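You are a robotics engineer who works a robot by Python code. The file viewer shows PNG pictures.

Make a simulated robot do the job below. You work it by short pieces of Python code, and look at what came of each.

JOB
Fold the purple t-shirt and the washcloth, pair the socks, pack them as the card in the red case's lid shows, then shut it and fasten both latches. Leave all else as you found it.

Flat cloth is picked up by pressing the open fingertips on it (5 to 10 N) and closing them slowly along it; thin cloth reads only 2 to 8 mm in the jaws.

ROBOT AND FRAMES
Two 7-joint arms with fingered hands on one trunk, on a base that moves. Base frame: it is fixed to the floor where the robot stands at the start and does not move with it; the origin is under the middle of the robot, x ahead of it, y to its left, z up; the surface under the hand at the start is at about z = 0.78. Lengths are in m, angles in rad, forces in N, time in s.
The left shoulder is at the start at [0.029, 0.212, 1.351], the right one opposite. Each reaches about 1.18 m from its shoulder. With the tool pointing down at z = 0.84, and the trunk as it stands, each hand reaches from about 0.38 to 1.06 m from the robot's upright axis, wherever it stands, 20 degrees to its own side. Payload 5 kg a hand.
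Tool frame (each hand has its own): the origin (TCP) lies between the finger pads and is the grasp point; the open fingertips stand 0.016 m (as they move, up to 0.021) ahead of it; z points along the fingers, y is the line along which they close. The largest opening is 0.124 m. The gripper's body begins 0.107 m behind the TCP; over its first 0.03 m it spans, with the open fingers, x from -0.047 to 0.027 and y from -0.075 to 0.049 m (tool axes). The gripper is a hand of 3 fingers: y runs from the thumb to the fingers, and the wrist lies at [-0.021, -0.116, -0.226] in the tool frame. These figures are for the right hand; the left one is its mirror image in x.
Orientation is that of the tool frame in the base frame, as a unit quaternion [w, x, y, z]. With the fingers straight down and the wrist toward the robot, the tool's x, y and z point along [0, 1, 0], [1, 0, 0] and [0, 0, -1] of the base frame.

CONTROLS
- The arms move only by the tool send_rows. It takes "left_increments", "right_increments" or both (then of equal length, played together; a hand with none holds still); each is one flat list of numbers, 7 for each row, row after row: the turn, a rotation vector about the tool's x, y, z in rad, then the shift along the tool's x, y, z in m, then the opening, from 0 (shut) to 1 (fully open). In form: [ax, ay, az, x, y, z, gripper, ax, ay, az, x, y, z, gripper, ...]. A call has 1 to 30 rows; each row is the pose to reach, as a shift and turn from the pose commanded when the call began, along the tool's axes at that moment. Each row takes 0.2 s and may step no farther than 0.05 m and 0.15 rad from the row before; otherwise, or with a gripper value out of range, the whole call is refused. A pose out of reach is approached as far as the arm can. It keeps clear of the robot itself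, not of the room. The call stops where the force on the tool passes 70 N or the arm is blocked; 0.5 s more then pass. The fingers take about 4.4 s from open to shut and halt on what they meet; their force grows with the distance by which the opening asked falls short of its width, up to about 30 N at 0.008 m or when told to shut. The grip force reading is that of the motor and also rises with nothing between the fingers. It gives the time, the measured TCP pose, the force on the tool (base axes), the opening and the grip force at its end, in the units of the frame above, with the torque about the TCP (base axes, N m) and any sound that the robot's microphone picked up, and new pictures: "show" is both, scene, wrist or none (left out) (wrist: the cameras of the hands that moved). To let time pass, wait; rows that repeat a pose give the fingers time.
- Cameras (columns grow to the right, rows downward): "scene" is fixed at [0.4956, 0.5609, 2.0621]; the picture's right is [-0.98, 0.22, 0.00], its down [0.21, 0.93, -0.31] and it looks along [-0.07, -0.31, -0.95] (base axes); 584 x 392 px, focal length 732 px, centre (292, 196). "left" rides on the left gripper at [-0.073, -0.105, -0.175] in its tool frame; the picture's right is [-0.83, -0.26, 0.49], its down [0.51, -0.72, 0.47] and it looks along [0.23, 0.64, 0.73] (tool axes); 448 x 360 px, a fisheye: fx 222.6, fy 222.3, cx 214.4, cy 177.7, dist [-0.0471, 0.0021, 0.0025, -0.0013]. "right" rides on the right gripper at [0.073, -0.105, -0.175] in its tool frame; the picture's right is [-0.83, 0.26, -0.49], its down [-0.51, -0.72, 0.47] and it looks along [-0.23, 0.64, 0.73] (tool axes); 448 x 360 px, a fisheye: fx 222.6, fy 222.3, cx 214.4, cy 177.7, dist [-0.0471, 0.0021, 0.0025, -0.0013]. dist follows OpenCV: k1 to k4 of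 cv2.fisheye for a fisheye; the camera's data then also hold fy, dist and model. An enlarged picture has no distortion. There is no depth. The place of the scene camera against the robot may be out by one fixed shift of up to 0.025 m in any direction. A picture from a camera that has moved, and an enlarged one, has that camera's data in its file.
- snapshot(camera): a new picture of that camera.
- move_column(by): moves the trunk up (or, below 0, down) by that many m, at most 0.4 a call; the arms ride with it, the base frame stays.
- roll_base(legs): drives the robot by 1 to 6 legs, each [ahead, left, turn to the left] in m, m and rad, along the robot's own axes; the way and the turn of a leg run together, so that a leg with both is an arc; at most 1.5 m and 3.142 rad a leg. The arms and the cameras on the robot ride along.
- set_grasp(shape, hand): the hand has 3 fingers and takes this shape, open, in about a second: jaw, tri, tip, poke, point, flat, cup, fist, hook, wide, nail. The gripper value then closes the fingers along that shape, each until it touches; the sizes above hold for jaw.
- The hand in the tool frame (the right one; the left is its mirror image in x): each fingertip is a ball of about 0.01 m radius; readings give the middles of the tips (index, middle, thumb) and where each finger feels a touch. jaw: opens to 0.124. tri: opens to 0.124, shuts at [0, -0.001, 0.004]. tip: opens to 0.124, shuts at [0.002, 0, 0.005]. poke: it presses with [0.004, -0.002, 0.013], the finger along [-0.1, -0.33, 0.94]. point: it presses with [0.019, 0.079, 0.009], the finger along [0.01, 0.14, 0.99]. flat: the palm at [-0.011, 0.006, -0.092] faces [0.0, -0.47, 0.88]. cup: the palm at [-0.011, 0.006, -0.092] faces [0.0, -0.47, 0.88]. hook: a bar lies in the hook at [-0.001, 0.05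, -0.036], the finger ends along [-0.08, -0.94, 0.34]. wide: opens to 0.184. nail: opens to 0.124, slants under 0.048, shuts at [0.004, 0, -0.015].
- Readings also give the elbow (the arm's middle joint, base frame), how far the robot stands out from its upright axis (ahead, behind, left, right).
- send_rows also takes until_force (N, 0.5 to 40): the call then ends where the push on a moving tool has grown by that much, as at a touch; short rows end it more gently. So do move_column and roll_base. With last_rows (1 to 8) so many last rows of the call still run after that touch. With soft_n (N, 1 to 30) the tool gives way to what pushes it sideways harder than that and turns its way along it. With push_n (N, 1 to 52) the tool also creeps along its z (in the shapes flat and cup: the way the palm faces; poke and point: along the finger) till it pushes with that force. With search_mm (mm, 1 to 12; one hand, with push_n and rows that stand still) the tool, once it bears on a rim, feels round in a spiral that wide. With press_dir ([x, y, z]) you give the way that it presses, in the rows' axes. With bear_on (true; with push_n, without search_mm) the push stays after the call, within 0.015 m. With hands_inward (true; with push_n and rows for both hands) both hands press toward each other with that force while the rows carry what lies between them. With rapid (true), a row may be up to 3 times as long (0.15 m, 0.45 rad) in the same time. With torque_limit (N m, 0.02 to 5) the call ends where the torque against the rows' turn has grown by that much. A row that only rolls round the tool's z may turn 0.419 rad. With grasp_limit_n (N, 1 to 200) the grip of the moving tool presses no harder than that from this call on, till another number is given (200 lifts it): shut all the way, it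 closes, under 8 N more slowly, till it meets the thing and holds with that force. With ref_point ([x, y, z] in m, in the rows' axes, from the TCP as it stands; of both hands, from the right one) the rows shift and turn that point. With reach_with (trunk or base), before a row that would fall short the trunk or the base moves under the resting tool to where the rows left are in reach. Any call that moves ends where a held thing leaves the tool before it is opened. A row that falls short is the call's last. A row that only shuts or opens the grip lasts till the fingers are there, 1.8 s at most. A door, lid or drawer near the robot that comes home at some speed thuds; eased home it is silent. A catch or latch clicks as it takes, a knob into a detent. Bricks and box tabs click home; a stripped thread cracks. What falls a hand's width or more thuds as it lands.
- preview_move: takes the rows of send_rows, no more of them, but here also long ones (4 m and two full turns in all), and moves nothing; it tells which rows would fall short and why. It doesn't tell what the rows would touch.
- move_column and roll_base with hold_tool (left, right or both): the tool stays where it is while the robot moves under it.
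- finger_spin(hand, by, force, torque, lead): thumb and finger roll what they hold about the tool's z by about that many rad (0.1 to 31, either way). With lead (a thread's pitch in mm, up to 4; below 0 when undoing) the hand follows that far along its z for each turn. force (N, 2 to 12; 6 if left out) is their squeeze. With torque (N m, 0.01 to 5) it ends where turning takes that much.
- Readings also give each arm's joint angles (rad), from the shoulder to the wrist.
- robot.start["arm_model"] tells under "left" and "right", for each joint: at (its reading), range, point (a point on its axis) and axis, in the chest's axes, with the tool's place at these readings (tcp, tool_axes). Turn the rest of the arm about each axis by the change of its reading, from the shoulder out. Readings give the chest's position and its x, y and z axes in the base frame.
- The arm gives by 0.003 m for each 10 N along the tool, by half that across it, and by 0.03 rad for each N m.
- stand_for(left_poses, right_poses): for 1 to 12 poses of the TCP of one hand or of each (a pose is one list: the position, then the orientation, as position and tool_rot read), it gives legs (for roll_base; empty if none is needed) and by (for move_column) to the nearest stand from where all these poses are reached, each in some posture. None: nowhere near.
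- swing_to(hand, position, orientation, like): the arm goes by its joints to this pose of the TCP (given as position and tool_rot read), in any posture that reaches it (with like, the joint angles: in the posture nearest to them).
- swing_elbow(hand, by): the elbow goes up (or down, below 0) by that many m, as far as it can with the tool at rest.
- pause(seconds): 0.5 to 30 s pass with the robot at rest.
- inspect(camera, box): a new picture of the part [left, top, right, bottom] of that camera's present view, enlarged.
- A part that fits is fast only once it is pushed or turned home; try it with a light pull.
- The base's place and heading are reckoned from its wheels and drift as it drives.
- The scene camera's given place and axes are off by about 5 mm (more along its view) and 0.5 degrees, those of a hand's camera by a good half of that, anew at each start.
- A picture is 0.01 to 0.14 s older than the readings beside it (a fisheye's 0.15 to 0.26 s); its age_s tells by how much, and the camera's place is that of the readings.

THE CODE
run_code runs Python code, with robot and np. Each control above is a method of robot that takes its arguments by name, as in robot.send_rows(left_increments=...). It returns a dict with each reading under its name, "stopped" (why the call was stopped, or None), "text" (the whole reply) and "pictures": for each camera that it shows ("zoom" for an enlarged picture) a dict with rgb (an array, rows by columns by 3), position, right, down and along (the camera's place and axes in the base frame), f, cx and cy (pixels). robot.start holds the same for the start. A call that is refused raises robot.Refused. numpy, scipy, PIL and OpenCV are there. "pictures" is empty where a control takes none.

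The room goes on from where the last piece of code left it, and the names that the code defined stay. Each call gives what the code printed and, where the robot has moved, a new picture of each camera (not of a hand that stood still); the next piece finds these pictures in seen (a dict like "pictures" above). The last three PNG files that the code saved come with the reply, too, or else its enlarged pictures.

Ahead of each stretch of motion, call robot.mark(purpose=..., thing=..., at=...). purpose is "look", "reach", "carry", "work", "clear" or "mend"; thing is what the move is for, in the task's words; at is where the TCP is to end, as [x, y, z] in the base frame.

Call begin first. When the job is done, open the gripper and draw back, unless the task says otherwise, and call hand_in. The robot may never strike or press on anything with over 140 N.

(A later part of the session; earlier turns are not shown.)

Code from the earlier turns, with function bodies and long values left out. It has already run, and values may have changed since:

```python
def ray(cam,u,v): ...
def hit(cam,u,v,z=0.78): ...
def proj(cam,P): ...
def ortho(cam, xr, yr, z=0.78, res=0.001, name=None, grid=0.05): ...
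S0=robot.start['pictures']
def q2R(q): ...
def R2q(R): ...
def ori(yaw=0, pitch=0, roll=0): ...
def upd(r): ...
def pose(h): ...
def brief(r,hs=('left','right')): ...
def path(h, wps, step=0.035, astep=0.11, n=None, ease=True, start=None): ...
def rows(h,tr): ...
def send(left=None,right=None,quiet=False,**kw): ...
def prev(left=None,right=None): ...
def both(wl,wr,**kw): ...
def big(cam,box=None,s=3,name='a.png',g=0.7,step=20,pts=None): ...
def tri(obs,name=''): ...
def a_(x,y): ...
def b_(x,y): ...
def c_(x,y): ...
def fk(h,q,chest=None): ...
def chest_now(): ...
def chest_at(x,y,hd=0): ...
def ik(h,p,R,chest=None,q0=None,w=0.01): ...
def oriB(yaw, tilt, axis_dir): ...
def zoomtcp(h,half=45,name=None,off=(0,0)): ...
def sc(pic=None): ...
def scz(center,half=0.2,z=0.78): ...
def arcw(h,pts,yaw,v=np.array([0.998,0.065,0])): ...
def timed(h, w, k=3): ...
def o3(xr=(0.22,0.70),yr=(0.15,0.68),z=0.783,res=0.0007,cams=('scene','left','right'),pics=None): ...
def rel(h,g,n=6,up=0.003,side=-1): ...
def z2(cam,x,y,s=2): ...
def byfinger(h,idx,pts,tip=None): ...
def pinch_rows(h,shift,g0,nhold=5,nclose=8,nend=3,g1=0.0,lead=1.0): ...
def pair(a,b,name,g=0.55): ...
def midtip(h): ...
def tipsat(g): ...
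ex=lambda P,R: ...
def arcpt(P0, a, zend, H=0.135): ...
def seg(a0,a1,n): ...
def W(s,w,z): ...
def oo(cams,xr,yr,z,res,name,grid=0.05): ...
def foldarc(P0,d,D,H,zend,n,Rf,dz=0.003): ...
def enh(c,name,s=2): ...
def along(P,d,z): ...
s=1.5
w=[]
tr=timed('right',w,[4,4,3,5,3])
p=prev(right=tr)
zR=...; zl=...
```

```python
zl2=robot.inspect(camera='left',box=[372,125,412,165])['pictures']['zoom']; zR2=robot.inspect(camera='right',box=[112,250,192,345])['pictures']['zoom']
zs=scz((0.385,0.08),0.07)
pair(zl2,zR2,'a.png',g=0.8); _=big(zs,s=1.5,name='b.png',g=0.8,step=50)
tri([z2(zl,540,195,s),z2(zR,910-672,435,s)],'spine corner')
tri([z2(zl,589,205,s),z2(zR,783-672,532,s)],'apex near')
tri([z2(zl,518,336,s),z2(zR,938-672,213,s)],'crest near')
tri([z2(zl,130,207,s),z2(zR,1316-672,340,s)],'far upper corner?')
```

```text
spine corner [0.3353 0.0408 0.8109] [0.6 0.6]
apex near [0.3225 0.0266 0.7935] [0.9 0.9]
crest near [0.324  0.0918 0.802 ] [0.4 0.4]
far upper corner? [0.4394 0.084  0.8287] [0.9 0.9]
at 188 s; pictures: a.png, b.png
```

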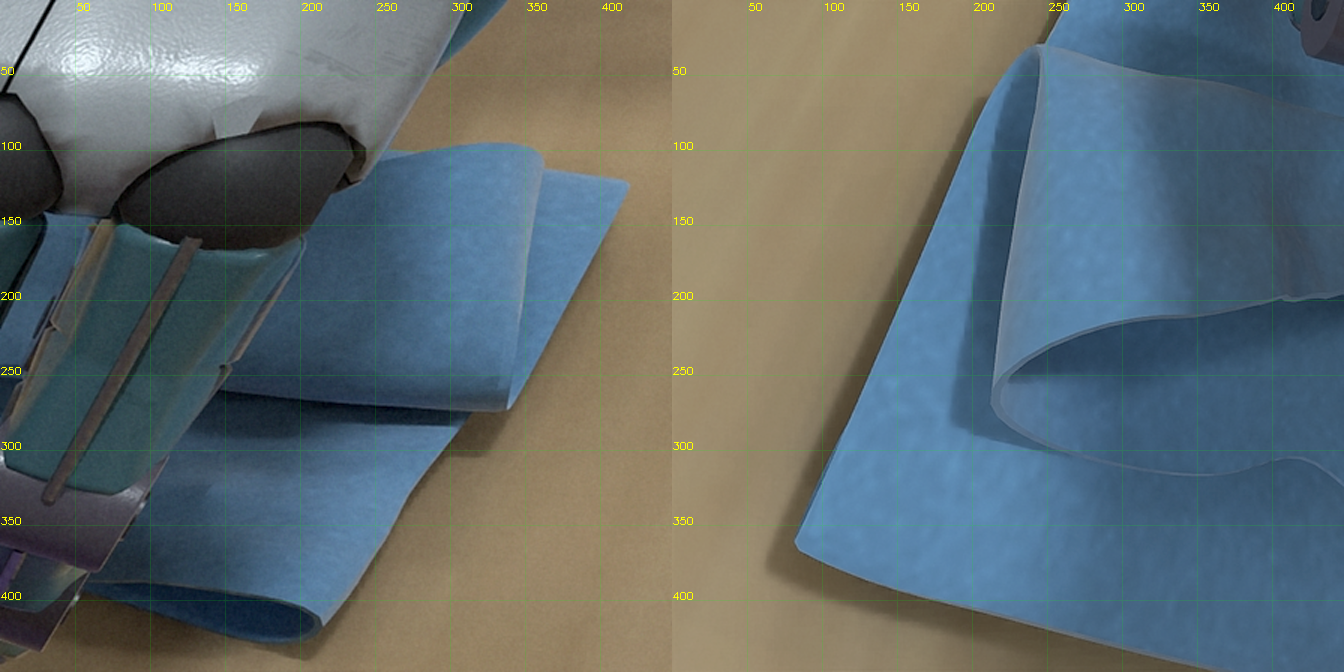

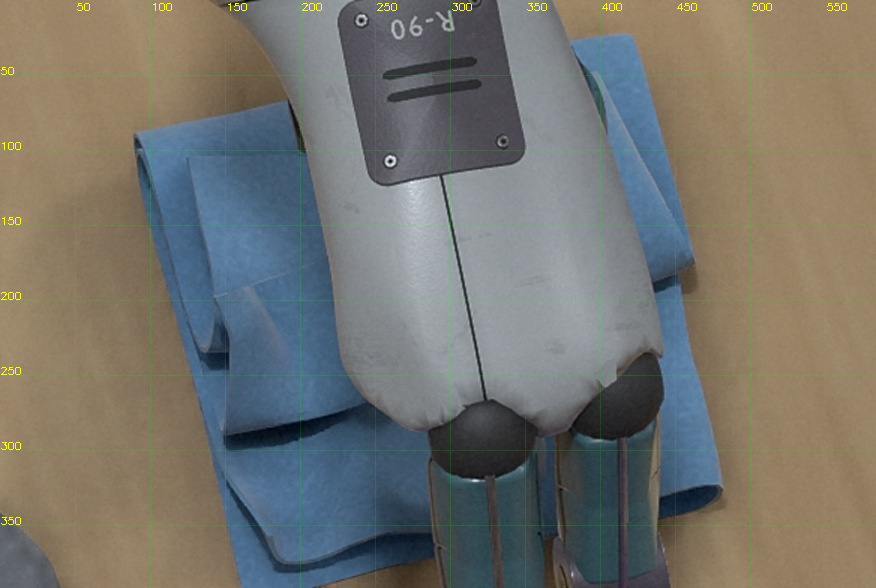

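```python
def thumbway(h,pts,yaw):
    w=[]
    for P,pt,g in pts:
        R=ori(yaw,pt); t_,f_=tipsat(g); w.append((np.array(P)-R.apply(t_),R,g))
    return w
w=thumbway('right',[([0.372,0.12,0.845],18,0.35),([0.345,0.035,0.85],22,0.55),([0.341,0.024,0.822],24,0.55),([0.341,0.025,0.803],24,0.55),([0.342,0.048,0.8035],24,0.55),([0.344,0.062,0.819],20,0.55),([0.346,0.09,0.833],16,0.55)],88)
tr=timed('right',w,[3,5,2,3,3,3,3])
p=prev(right=tr)
if 'every row' in p['text']:
    robot.mark(purpose='mend',thing='washcloth, turn the folded-back end over',at=list(w[-1][0]))
    r=send(right=tr,show='both')
    zl=robot.inspect(camera='left',box=[345,110,425,190])['pictures']['zoom']; zR=robot.inspect(camera='right',box=[130,190,300,360])['pictures']['zoom']
    pair(zl,zR,'a.png',g=0.8); zs=scz((0.385,0.08),0.07); _=big(zs,s=1.5,name='b.png',g=0.8,step=50)
```

```text
every row is in reach
right fingertips at the last pose, as now bent (base frame): [[0.341, 0.157, 0.851], [0.365, 0.157, 0.851], [0.347, 0.107, 0.839]]
t 192.9 stopped None
  right [0.3481 0.1316 0.8487] y [0.04 0.96 0.28] z [ 0.01  0.28 -0.96] F [0.3, 0.1, 0.2] gap 0.0651 gf 0.0
   > right joints allow a turn about the tool's z of: [2.967, -2.618]
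at 193 s; pictures: scene, right, a.png, b.png
```

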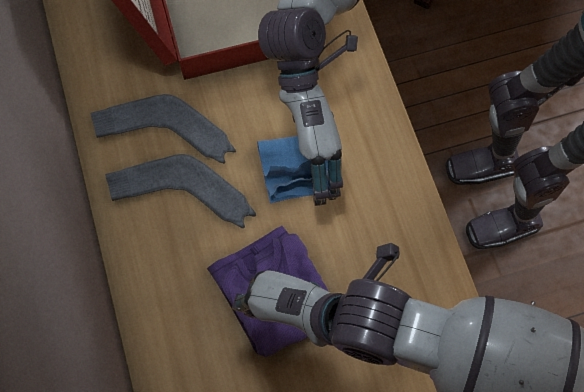

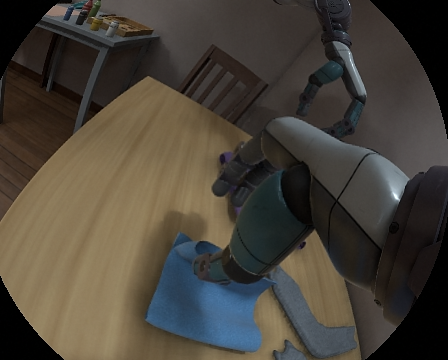

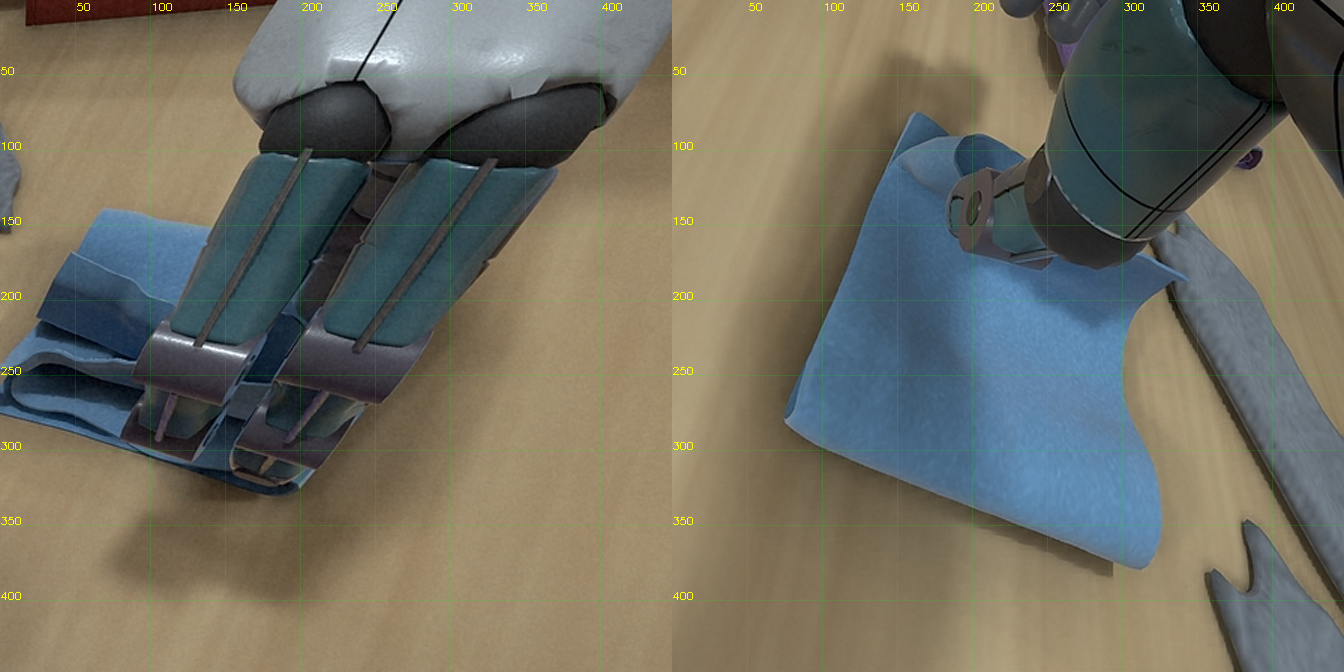

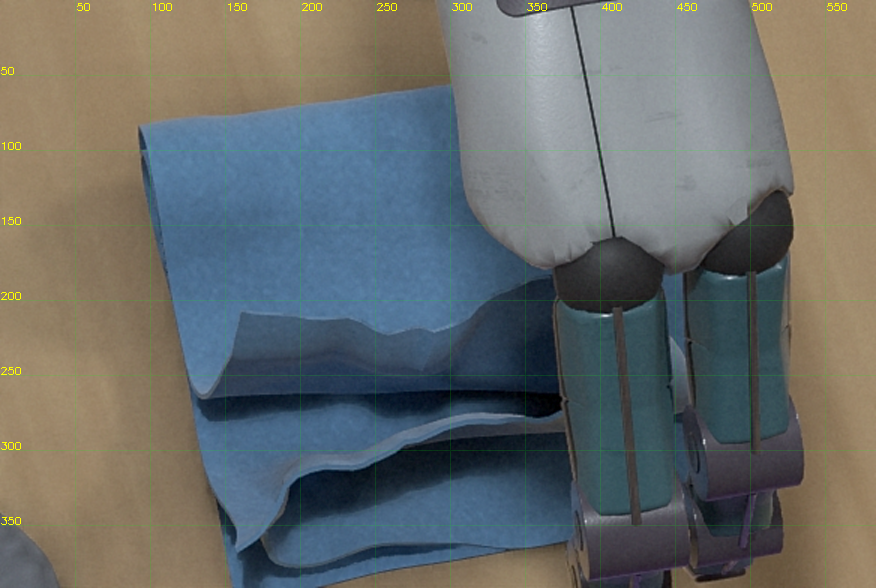

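```python
w=thumbway('right',[([0.352,0.112,0.826],16,0.5),([0.362,0.130,0.813],20,0.4),([0.372,0.148,0.808],24,0.35)],88)
tr=timed('right',w,[3,3,3])
r=send(right=tr,show='both')
zl=robot.inspect(camera='left',box=[335,110,425,200])['pictures']['zoom']; zR=robot.inspect(camera='right',box=[130,200,300,360])['pictures']['zoom']
pair(zl,zR,'a.png',g=0.8); zs=scz((0.385,0.08),0.07); _=big(zs,s=1.5,name='b.png',g=0.8,step=50)
```

```text
t 195.6 stopped None
  right [0.3732 0.1756 0.8246] y [0.03 0.91 0.41] z [ 0.01  0.41 -0.91] F [0.3, -0.2, -0.3] gap 0.044 gf 0.1
   > right joints allow a turn about the tool's z of: [3.142, -2.443]
at 196 s; pictures: scene, right, a.png, b.png
```

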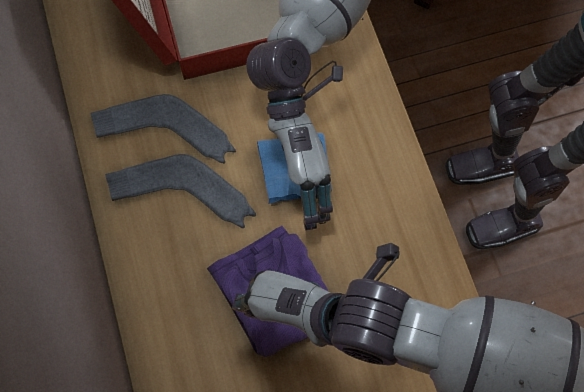

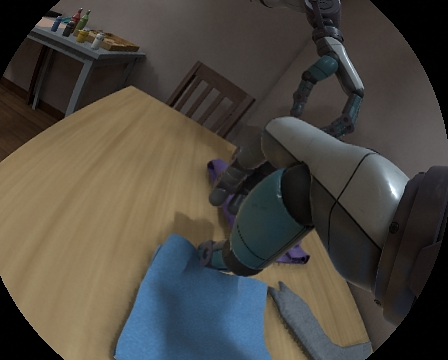

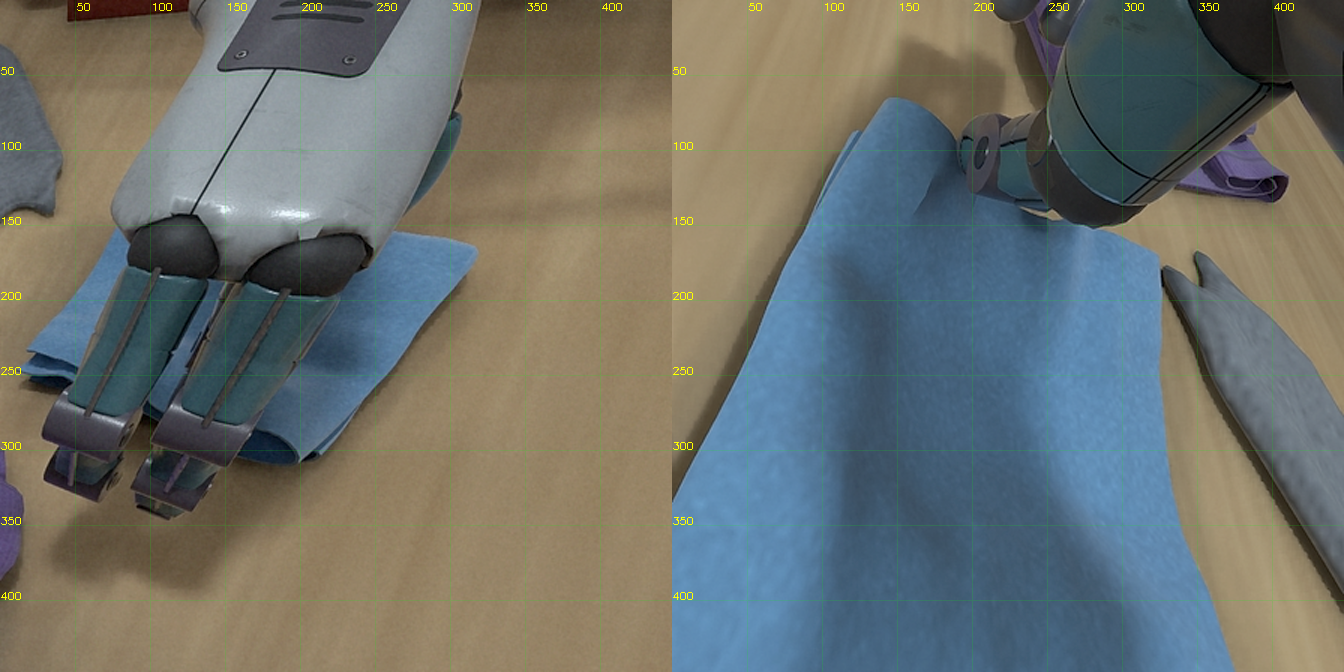

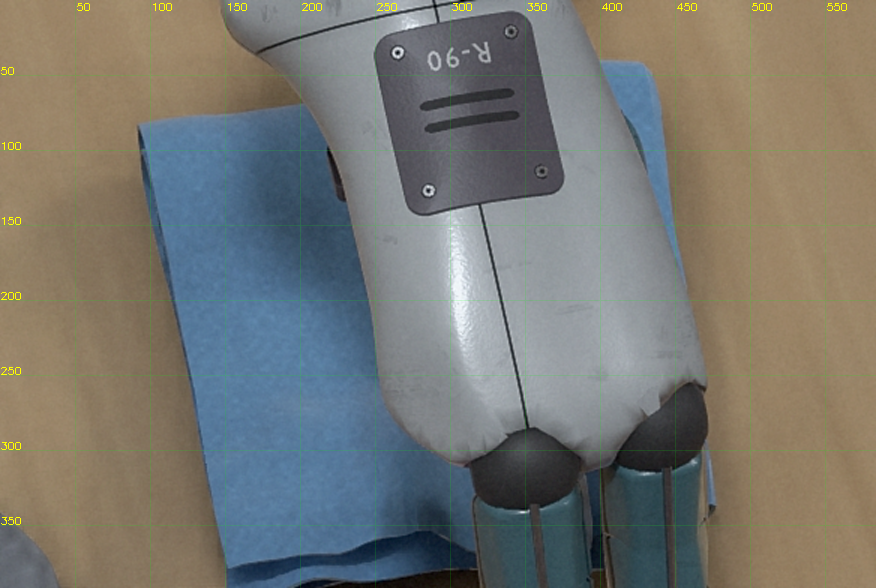

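```python
zs=scz((0.62,0.03),0.15); ortho(zs,(0.45,0.80),(-0.16,0.22),z=0.784,res=0.0004,name='a.png',grid=0.02)
ch=chest_at(-0.12,0.02)
for h,P,R in (('left',[0.708,-0.083,0.80],ori(-65)),('left',[0.708,-0.083,0.87],ori(-65)),('left',[0.70,0.05,0.80],ori(-65)),('right',[0.537,0,0.80],ori(37)),('right',[0.526,0.13,0.86],ori(37))):
    q,ep,er,pp=ik(h,np.array(P),R,ch); print(h,P,round(ep,4),round(er,3),q.round(2),'elbow',pp[3].round(2),'wrist',pp[5].round(2))
r=robot.stand_for(left_poses=[[0.708,-0.083,0.80]+R2q(ori(-65)),[0.70,0.05,0.80]+R2q(ori(-65))],right_poses=[[0.537,0,0.80]+R2q(ori(37))]); print(r['text'])
# wall position from the wall/floor junction
for uv in [(240,271),(262,260),(165,308)]: print(hit(S0['left'],*uv,z=0.0))
```

```text
left [0.708, -0.083, 0.8] 0.0 0.0 [ 1.31  0.18 -1.34  0.9   1.46 -0.8  -0.6 ] elbow [0.33 0.29 1.13] wrist [0.68 0.03 1.03]
left [0.708, -0.083, 0.87] 0.0 0.0 [ 1.38  0.24 -1.35  1.03  1.44 -0.86 -0.48] elbow [0.34 0.31 1.16] wrist [0.68 0.03 1.1 ]
left [0.7, 0.05, 0.8] 0.0 0.0 [ 1.27  0.41 -1.29  1.06  1.53 -0.83 -0.7 ] elbow [0.3  0.39 1.13] wrist [0.67 0.16 1.03]
right [0.537, 0, 0.8] 0.0 0.0 [ 0.64  0.38 -0.65  1.75  0.52 -1.18  0.05] elbow [ 0.11 -0.35  0.95] wrist [ 0.46 -0.09  1.03]
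right [0.526, 0.13, 0.86] 0.0 0.0 [ 0.74  0.2  -0.76  1.75  0.38 -1.33  0.2 ] elbow [ 0.16 -0.26  0.95] wrist [0.45 0.04 1.09]
legs: [[0.15, 0.0, 0.0]]
by: -0.2
[0.7615 0.9715 0.    ]
[0.7658 0.8296 0.    ]
[0.6987 1.5652 0.    ]
at 196 s; pictures: scene, a.png
```

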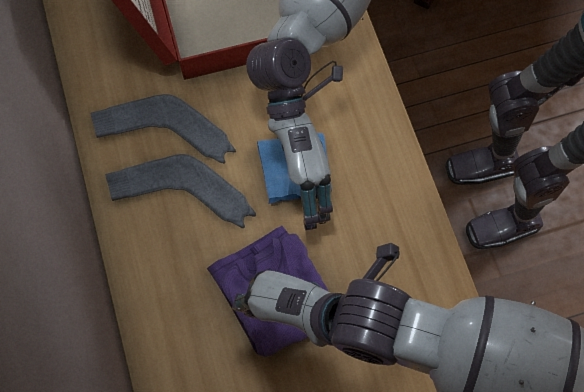

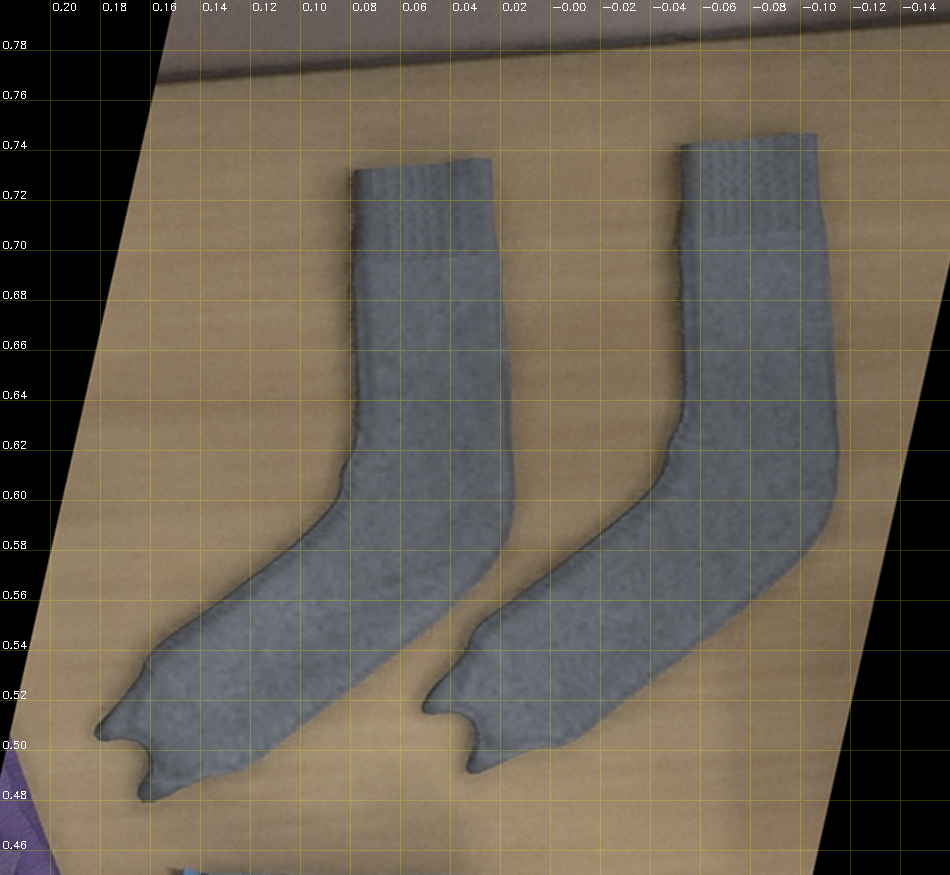

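```python
pr,Rr=pose('right')
tr=timed('right',[(pr+[0,0.008,0.035],Rr,0.33),([0.378,0.0,0.885],ori(37),0.22)],[3,10])
tl=timed('left',[([0.49,0.33,0.965],ori(-38),0.28),([0.548,0.10,0.91],ori(-65),0.22)],[4,9])
p=prev(tl,tr)
if 'every row' in p['text']:
    robot.mark(purpose='reach',thing='socks, cuff and toe of the right one',at=[0.538,0.0,0.80])
    r=send(tl,tr)
    r=upd(robot.roll_base(legs=[[0.16,0,0]])); brief(r); print(r['robot x, y, heading'],r['left_elbow'],r['right_elbow'])
    pl,Rl=pose('left');pr,Rr=pose('right')
    tl=timed('left',[([0.708,-0.05,0.86],ori(-68),0.22),([0.708,-0.082,0.81],ori(-68),0.22)],[6,4]); tr=path('right',[([0.537,-0.002,0.81],ori(37),0.22)],n=10)
    p=prev(tl,tr)
```

```text
every row is in reach
left fingertips at the last pose, as now bent (base frame): [[0.552, 0.071, 0.905], [0.575, 0.082, 0.905], [0.536, 0.127, 0.907]]
right fingertips at the last pose, as now bent (base frame): [[0.397, 0.025, 0.879], [0.411, 0.006, 0.88], [0.352, -0.019, 0.881]]
t 199.4 stopped None
  left [0.5487 0.0996 0.9108] y [ 0.43 -0.9   0.  ] z [ 0. -0. -1.] F [0.1, 0.3, -0.2] gap 0.0274 gf 0.0
  right [ 0.3771 -0.0009  0.8834] y [0.8 0.6 0. ] z [-0.  0. -1.] F [0.0, -0.1, 0.0] gap 0.0278 gf 0.1
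   > left joints allow a turn about the tool's z of: [1.571, -3.491]
   > right joints allow a turn about the tool's z of: [1.396, -3.491]
t 201.5 stopped None
  left [0.7091 0.0984 0.9111] y [ 0.43 -0.9   0.  ] z [ 0. -0. -1.] F [-0.2, 0.0, 0.0] gap 0.0274 gf 0.0
  right [ 0.5374 -0.0023  0.8843] y [0.8 0.6 0. ] z [-0.  0. -1.] F [0.1, 0.0, 0.1] gap 0.0278 gf 0.0
[-0.0992, 0.0223, -0.001] [0.3209, 0.4679, 1.1879] [0.1901, -0.4309, 1.0221]
every row is in reach
left fingertips at the last pose, as now bent (base frame): [[0.709, -0.105, 0.804], [0.731, -0.096, 0.804], [0.699, -0.059, 0.805]]
right fingertips at the last pose, as now bent (base frame): [[0.551, 0.02, 0.805], [0.565, 0.001, 0.805], [0.517, -0.016, 0.806]]
at 201 s; pictures: scene, right, left
```

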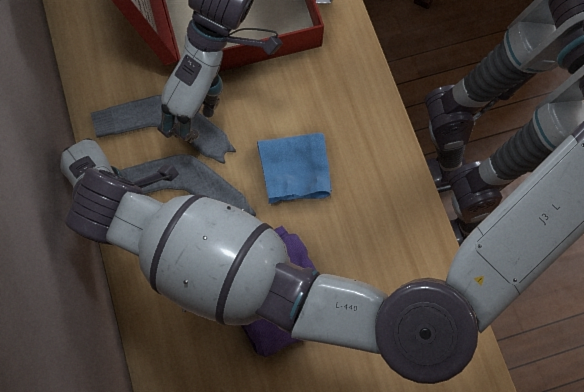

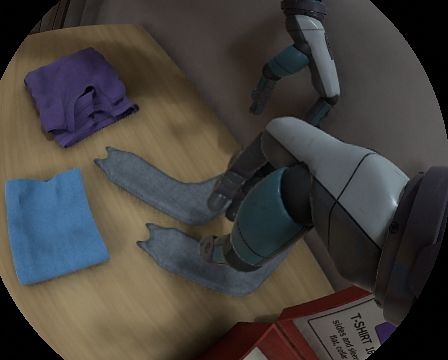

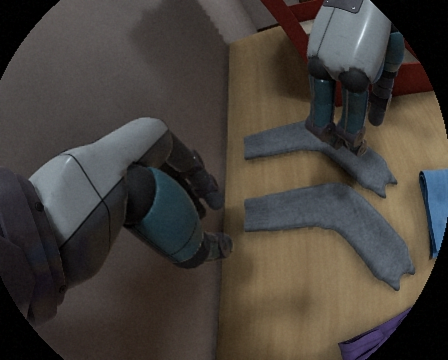

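```python
oo([seen['left'],seen['right']],(0.45,0.80),(-0.16,0.22),0.784,0.0005,'a.png',grid=0.02)
zl=robot.inspect(camera='left',box=[235,115,335,240])['pictures']['zoom']; zr=robot.inspect(camera='right',box=[0,135,170,295])['pictures']['zoom']
pair(zl,zr,'b.png',g=0.7)
```

```text
at 201 s; pictures: a.png, b.png
```

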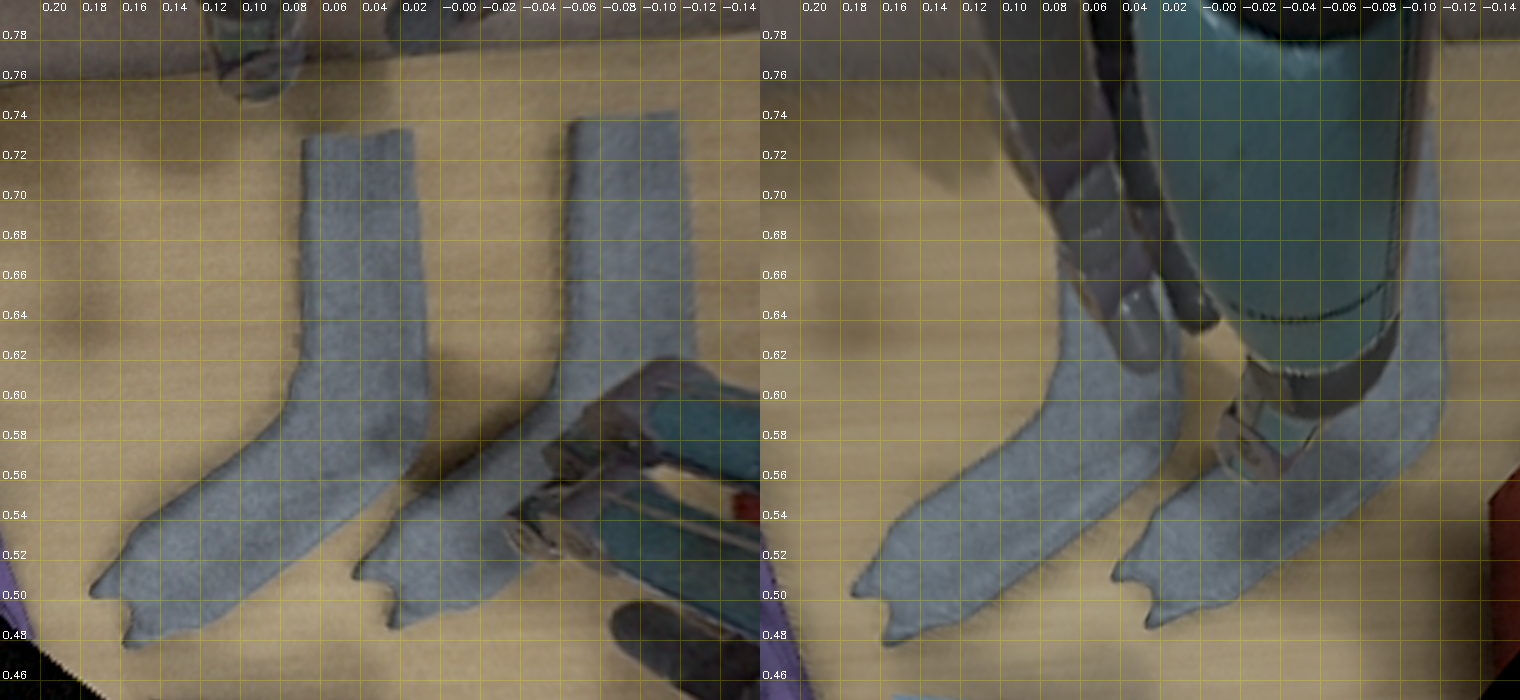

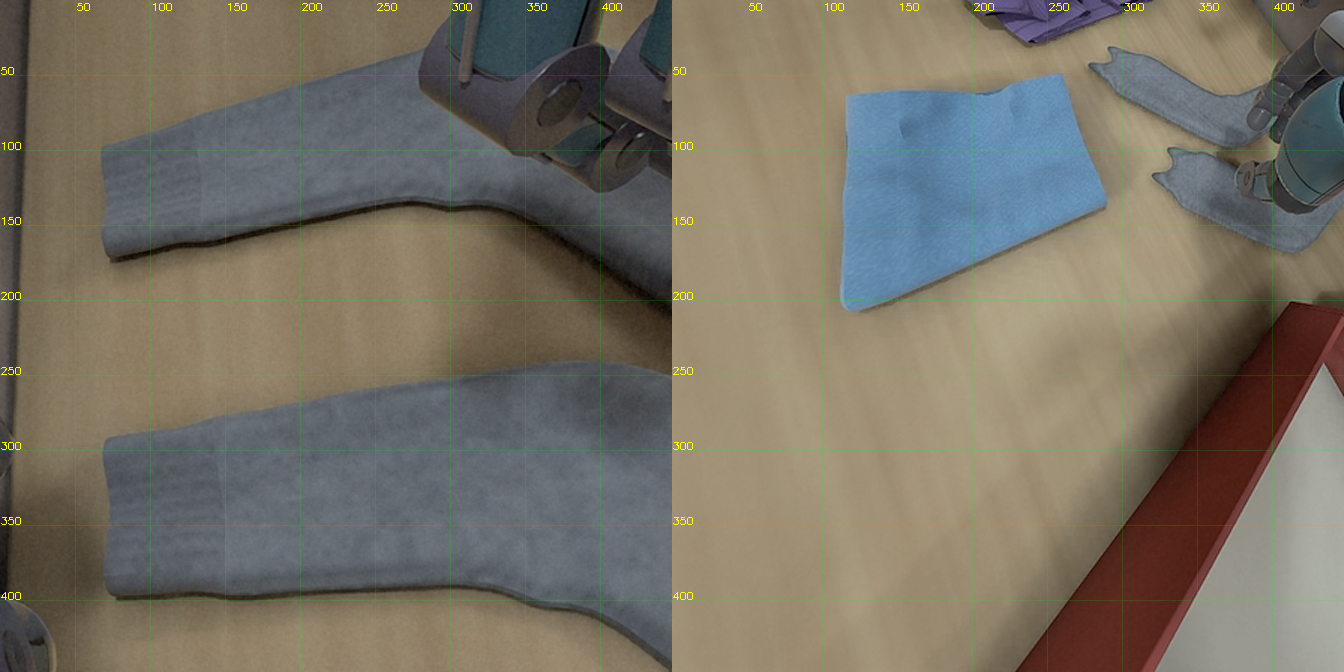

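```python
tl=timed('left',[([0.708,-0.055,0.865],ori(-74),0.24),([0.708,-0.089,0.828],ori(-76),0.24),([0.708,-0.089,0.809],ori(-76),0.24)],[6,3,2])
tr=path('right',[([0.533,-0.008,0.806],ori(37),0.24)],n=11)
p=prev(tl,tr)
if 'every row' in p['text']:
    r=send(tl,tr)
    r=send(pinch_rows('left',np.zeros(3),0.24,nclose=10,lead=0),pinch_rows('right',np.zeros(3),0.24,nclose=10,lead=0),push_n=7,grasp_limit_n=15,show='both')
    print(r['left_fingertips'],r['right_fingertips'])
    pair(zoomtcp('left',70),zoomtcp('right',70),'a.png',g=0.7)
```

```text
every row is in reach
left fingertips at the last pose, as now bent (base frame): [[0.706, -0.112, 0.803], [0.729, -0.106, 0.803], [0.702, -0.065, 0.804]]
right fingertips at the last pose, as now bent (base frame): [[0.547, 0.014, 0.801], [0.56, -0.005, 0.801], [0.513, -0.022, 0.802]]
t 204.6 stopped None
  left [ 0.7084 -0.0878  0.8087] y [ 0.24 -0.97  0.  ] z [-0.01 -0.   -1.  ] F [0.0, 0.4, 0.1] gap 0.0296 gf 0.2
  right [ 0.533  -0.0065  0.8062] y [0.8 0.6 0. ] z [-0.  0. -1.] F [0.1, -0.3, -0.1] gap 0.0292 gf 0.0
   > left joints allow a turn about the tool's z of: [0.524, -1.571]
   > right joints allow a turn about the tool's z of: [1.396, -1.745]
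t 210.0 stopped None
  left [ 0.7078 -0.0886  0.7993] y [ 0.24 -0.97  0.  ] z [ 0. -0. -1.] F [-0.1, -0.1, 7.2] gap 0.0041 gf 15.1
  right [ 0.5327 -0.0058  0.7946] y [0.8  0.6  0.01] z [ 0.    0.01 -1.  ] F [-0.6, -0.6, 7.4] gap 0.0096 gf 14.6
   > left_mean force: [0.11, 0.36, 5.71]
   > left_touch: [[-0.0124, 0.0106, 0.014], -, -]
   > right_mean force: [0.34, -0.23, 5.63]
   > right_touch: [[0.0132, 0.0124, 0.0151], -, -]
   > left joints allow a turn about the tool's z of: [0.524, -1.571]
   > right joints allow a turn about the tool's z of: [1.396, -1.745]
[[-0.0081, 0.0103, 0.0034], [0.0148, 0.0085, 0.0026], [0.0003, -0.0058, 0.0027]] [[0.0089, 0.0126, 0.0037], [-0.015, 0.0111, 0.0032], [-0.0004, -0.0079, 0.0008]]
at 210 s; pictures: scene, right, left, a.png
```

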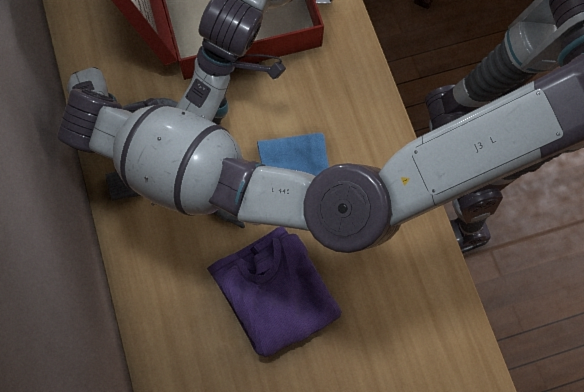

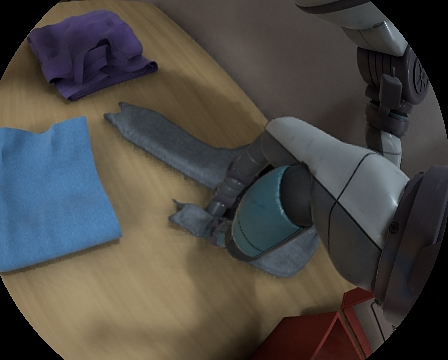

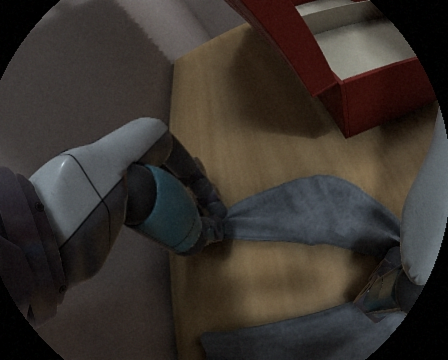

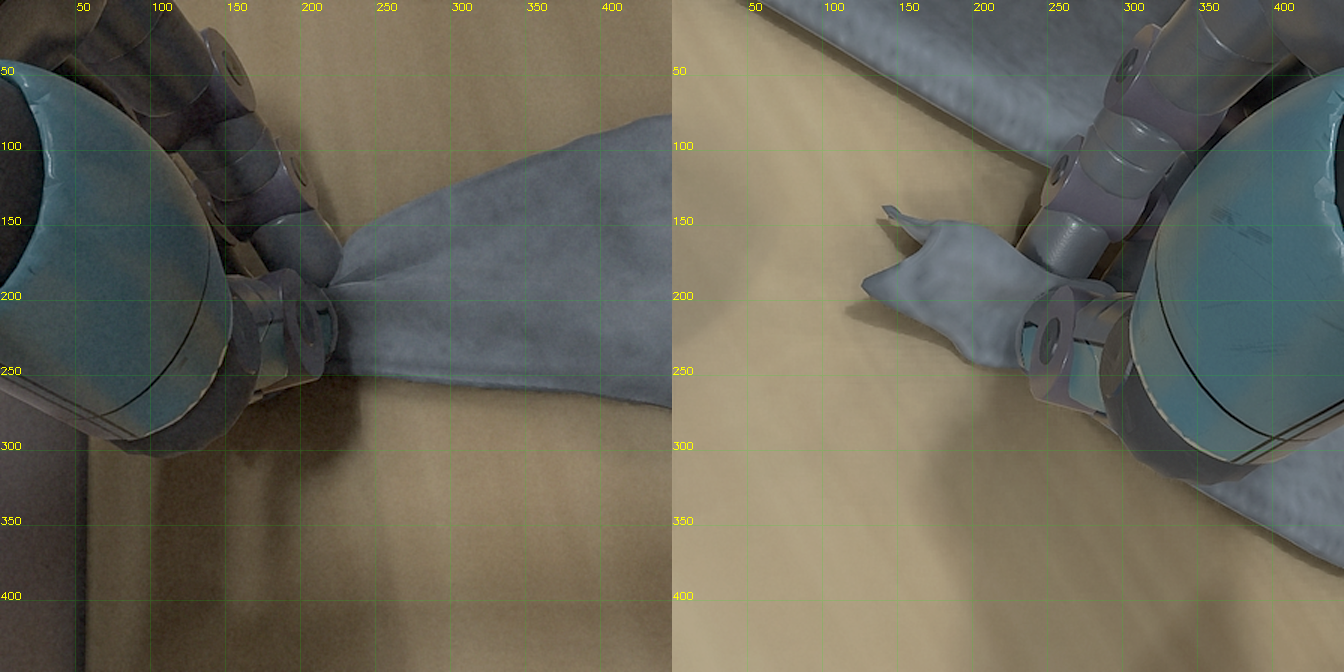

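```python
PL0,Rl=pose('left');PR0,Rr=pose('right')
dS=np.array([-0.010,0.130,0])
def cw(P,R): return [(P+[0,0.004,0.035],R,0),(P+dS*0.35+[0,0,0.062],R,0),(P+dS*0.85+[0,0,0.05],R,0)]
tl=timed('left',cw(PL0,Rl),[4,4,4]);tr=timed('right',cw(PR0,Rr),[4,4,4])
p=prev(tl,tr)
if 'every row' in p['text']:
    robot.mark(purpose='carry',thing='socks, lay one on the other',at=list(PR0+dS+[0,0,0.012]))
    r=send(tl,tr,show='both')
    zl=robot.inspect(camera='left',box=[200,140,420,360])['pictures']['zoom']
    pair(zl,zoomtcp('right',100),'a.png',g=0.6)
```

```text
every row is in reach
left fingertips at the last pose, as now bent (base frame): [[0.694, 0.011, 0.841], [0.717, 0.018, 0.842], [0.698, 0.028, 0.843]]
right fingertips at the last pose, as now bent (base frame): [[0.529, 0.118, 0.836], [0.543, 0.099, 0.837], [0.518, 0.099, 0.839]]
t 213.1 stopped None
  left [0.7003 0.0217 0.8455] y [ 0.24 -0.97  0.  ] z [ 0.  0. -1.] F [-0.2, 0.2, -0.2] gap 0.0033 gf 15.4
  right [0.5251 0.1035 0.8405] y [ 0.8  0.6 -0. ] z [-0. -0. -1.] F [0.4, -0.1, 0.0] gap 0.0096 gf 15.1
   > left joints allow a turn about the tool's z of: [1.047, -1.571]
   > right joints allow a turn about the tool's z of: [1.222, -1.745]
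at 213 s; pictures: scene, right, left, a.png
```

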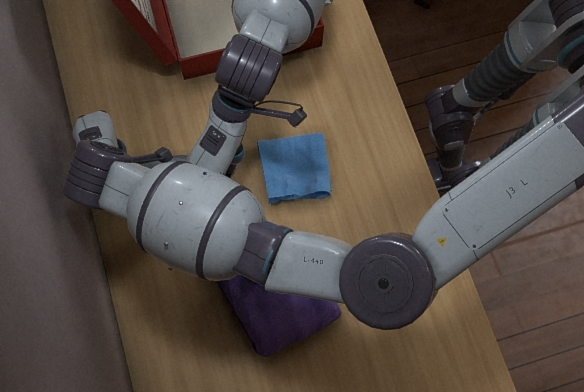

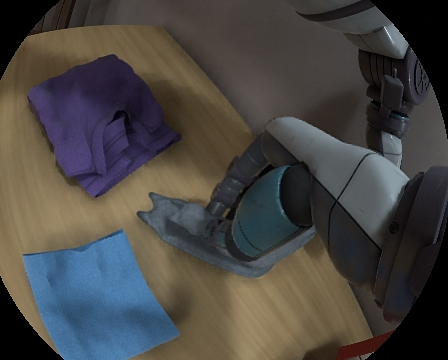

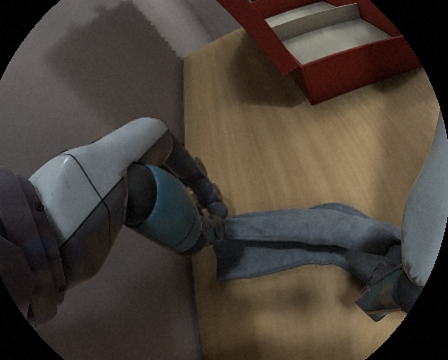

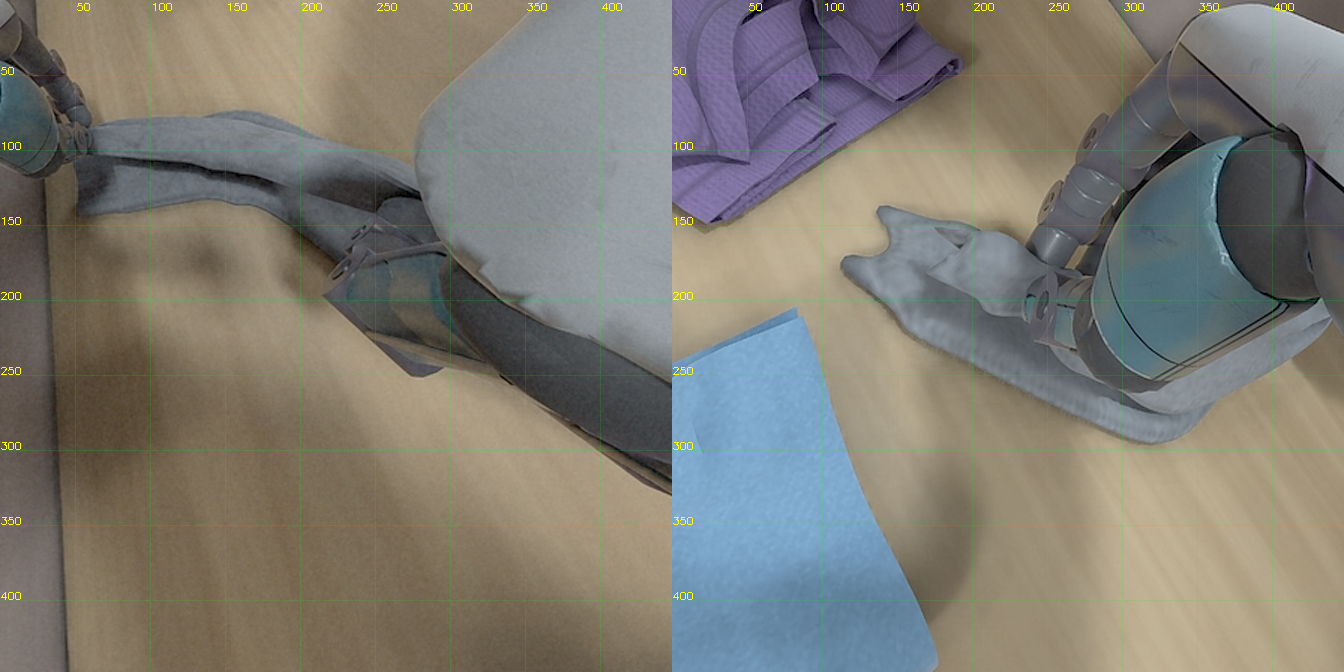

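```python
tl=timed('left',[(PL0+dS*0.96+[0,0,0.028],Rl,0),(PL0+dS+[0,0,0.010],Rl,0)],[3,4]);tr=timed('right',[(PR0+dS*0.96+[0,0,0.028],Rr,0),(PR0+dS+[0,0,0.010],Rr,0)],[3,4])
r=send(tl,tr,show='both')
zl=robot.inspect(camera='left',box=[200,140,420,330])['pictures']['zoom']
pair(zl,zoomtcp('right',100),'a.png',g=0.6)
oo([r['pictures']['left'],r['pictures']['right']],(0.45,0.80),(-0.06,0.22),0.79,0.0005,'b.png',grid=0.02)
```

```text
t 215.0 stopped None
  left [0.6971 0.0425 0.8088] y [ 0.24 -0.97 -0.  ] z [-0. -0. -1.] F [-0.4, 0.2, 0.0] gap 0.0033 gf 14.7
  right [0.5215 0.1254 0.8042] y [0.8  0.6  0.01] z [ 0.    0.01 -1.  ] F [0.5, -0.4, 0.2] gap 0.0096 gf 15.1
   > left joints allow a turn about the tool's z of: [0.873, -1.571]
   > right joints allow a turn about the tool's z of: [1.396, -1.745]
at 215 s; pictures: scene, right, left, a.png, b.png
```

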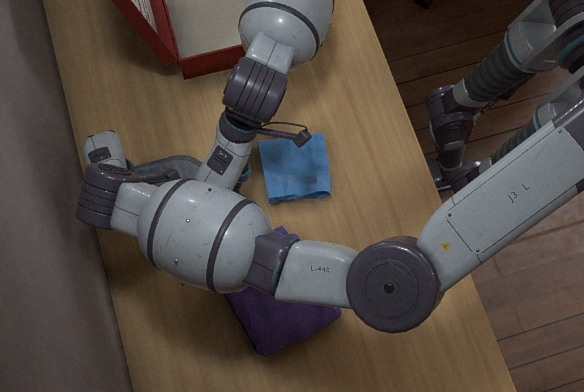

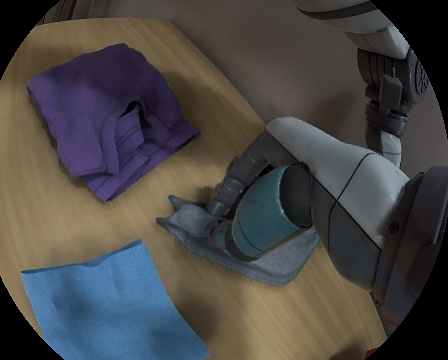

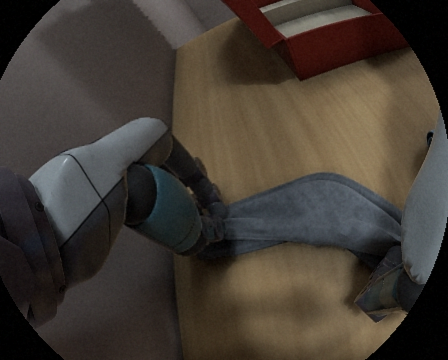

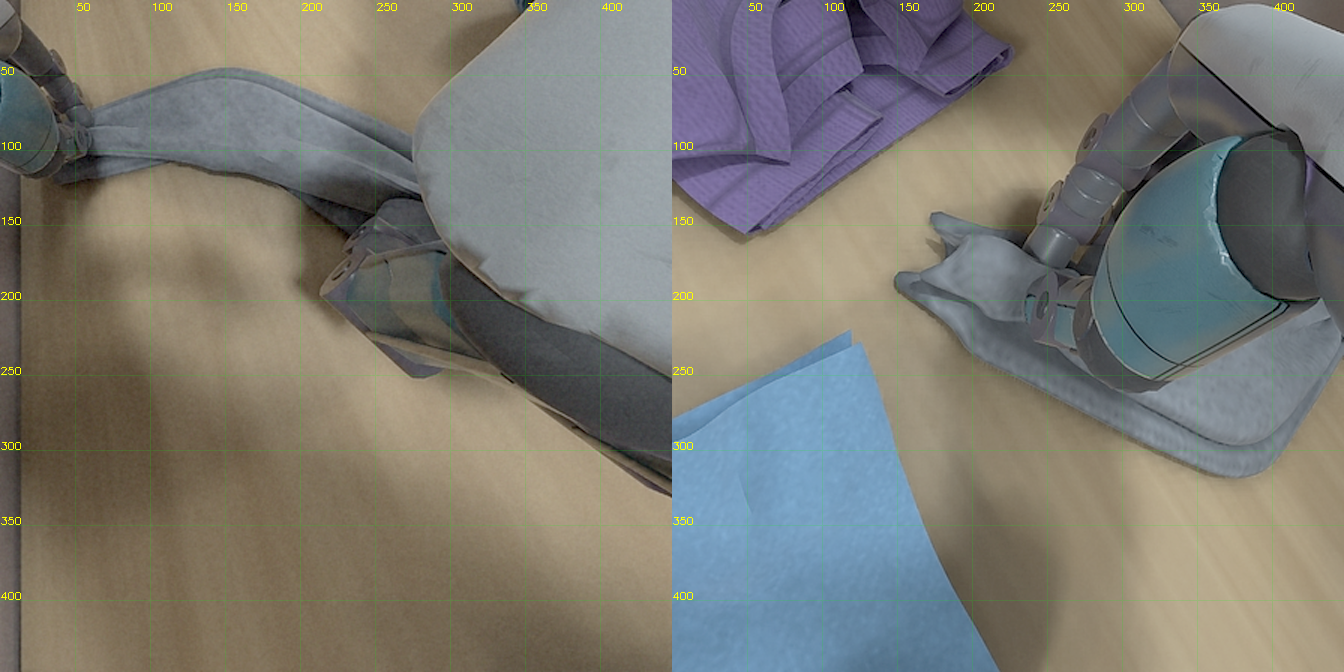

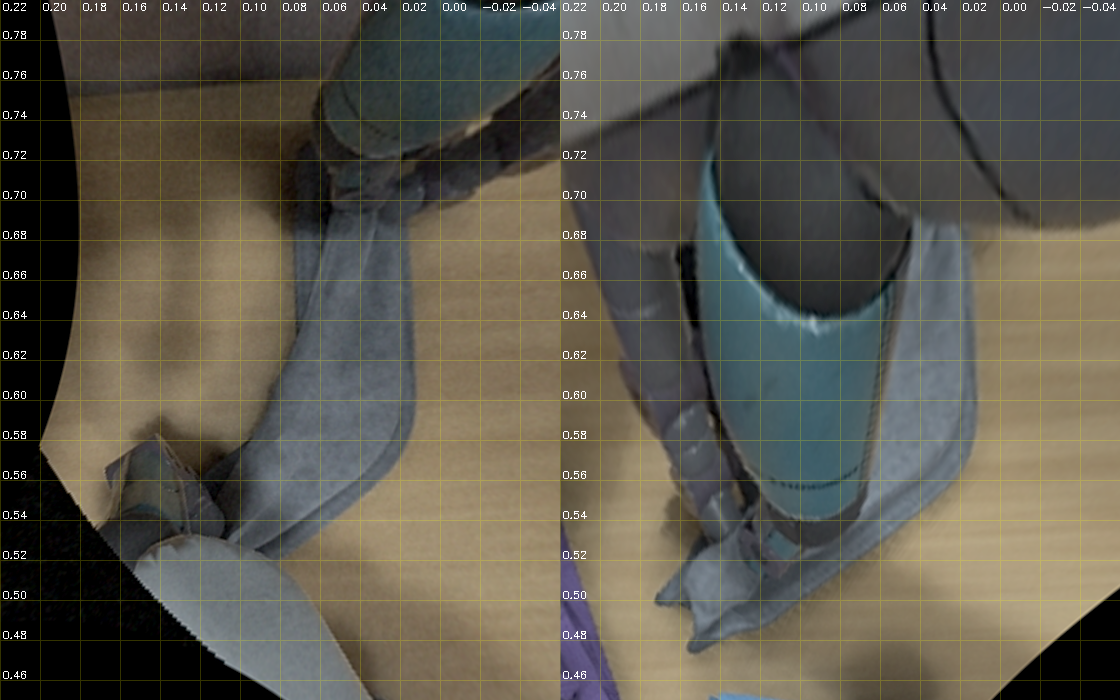

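```python
pl,Rl=pose('left');pr,Rr=pose('right')
fd=np.array([0.61,-0.792,0]); fd/=np.linalg.norm(fd)
robot.mark(purpose='clear',thing='socks',at=[0.40,-0.08,0.93])
tl=timed('left',[(pl+[0,0,-0.002],Rl,0.24),(pl+[0,0,0.04],Rl,0.26),([0.64,0.11,0.89],ori(-65,5),0.26),([0.52,0.17,0.87],ori(-52,15),0.22)],[7,3,5,8])
tr=timed('right',[(pr+[0,0,-0.001],Rr,0.24),(pr+[0,0,0.04],Rr,0.26),([0.47,0.02,0.90],ori(30),0.26),([0.40,-0.08,0.93],ori(20),0.26)],[7,3,5,8])
p=prev(tl,tr)
if 'every row' in p['text']:
    r=send(tl,tr,show='both')
    oo([r['pictures']['left'],r['pictures']['right']],(0.45,0.80),(-0.06,0.22),0.788,0.0005,'b.png',grid=0.02)
    zl=robot.inspect(camera='left',box=[150,130,290,270])['pictures']['zoom']; zr=robot.inspect(camera='right',box=[110,90,240,190])['pictures']['zoom']
    pair(zl,zr,'a.png',g=0.6)
```

```text
every row is in reach
left fingertips at the last pose, as now bent (base frame): [[0.521, 0.157, 0.868], [0.538, 0.173, 0.869], [0.518, 0.174, 0.867]]
right fingertips at the last pose, as now bent (base frame): [[0.41, -0.069, 0.926], [0.417, -0.091, 0.927], [0.394, -0.083, 0.929]]
t 221.6 stopped None
  left [0.5204 0.171  0.8702] y [ 0.59 -0.76  0.26] z [ 0.16 -0.21 -0.97] F [0.3, 0.3, 0.1] gap 0.0281 gf 0.1
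  right [ 0.4004 -0.0809  0.9293] y [0.94 0.34 0.  ] z [ 0.  0. -1.] F [0.0, -0.2, 0.0] gap 0.0311 gf 0.1
   > left joints allow a turn about the tool's z of: [0.0, -2.094]
   > right joints allow a turn about the tool's z of: [0.698, -4.189]
at 222 s; pictures: scene, right, left, b.png, a.png
```

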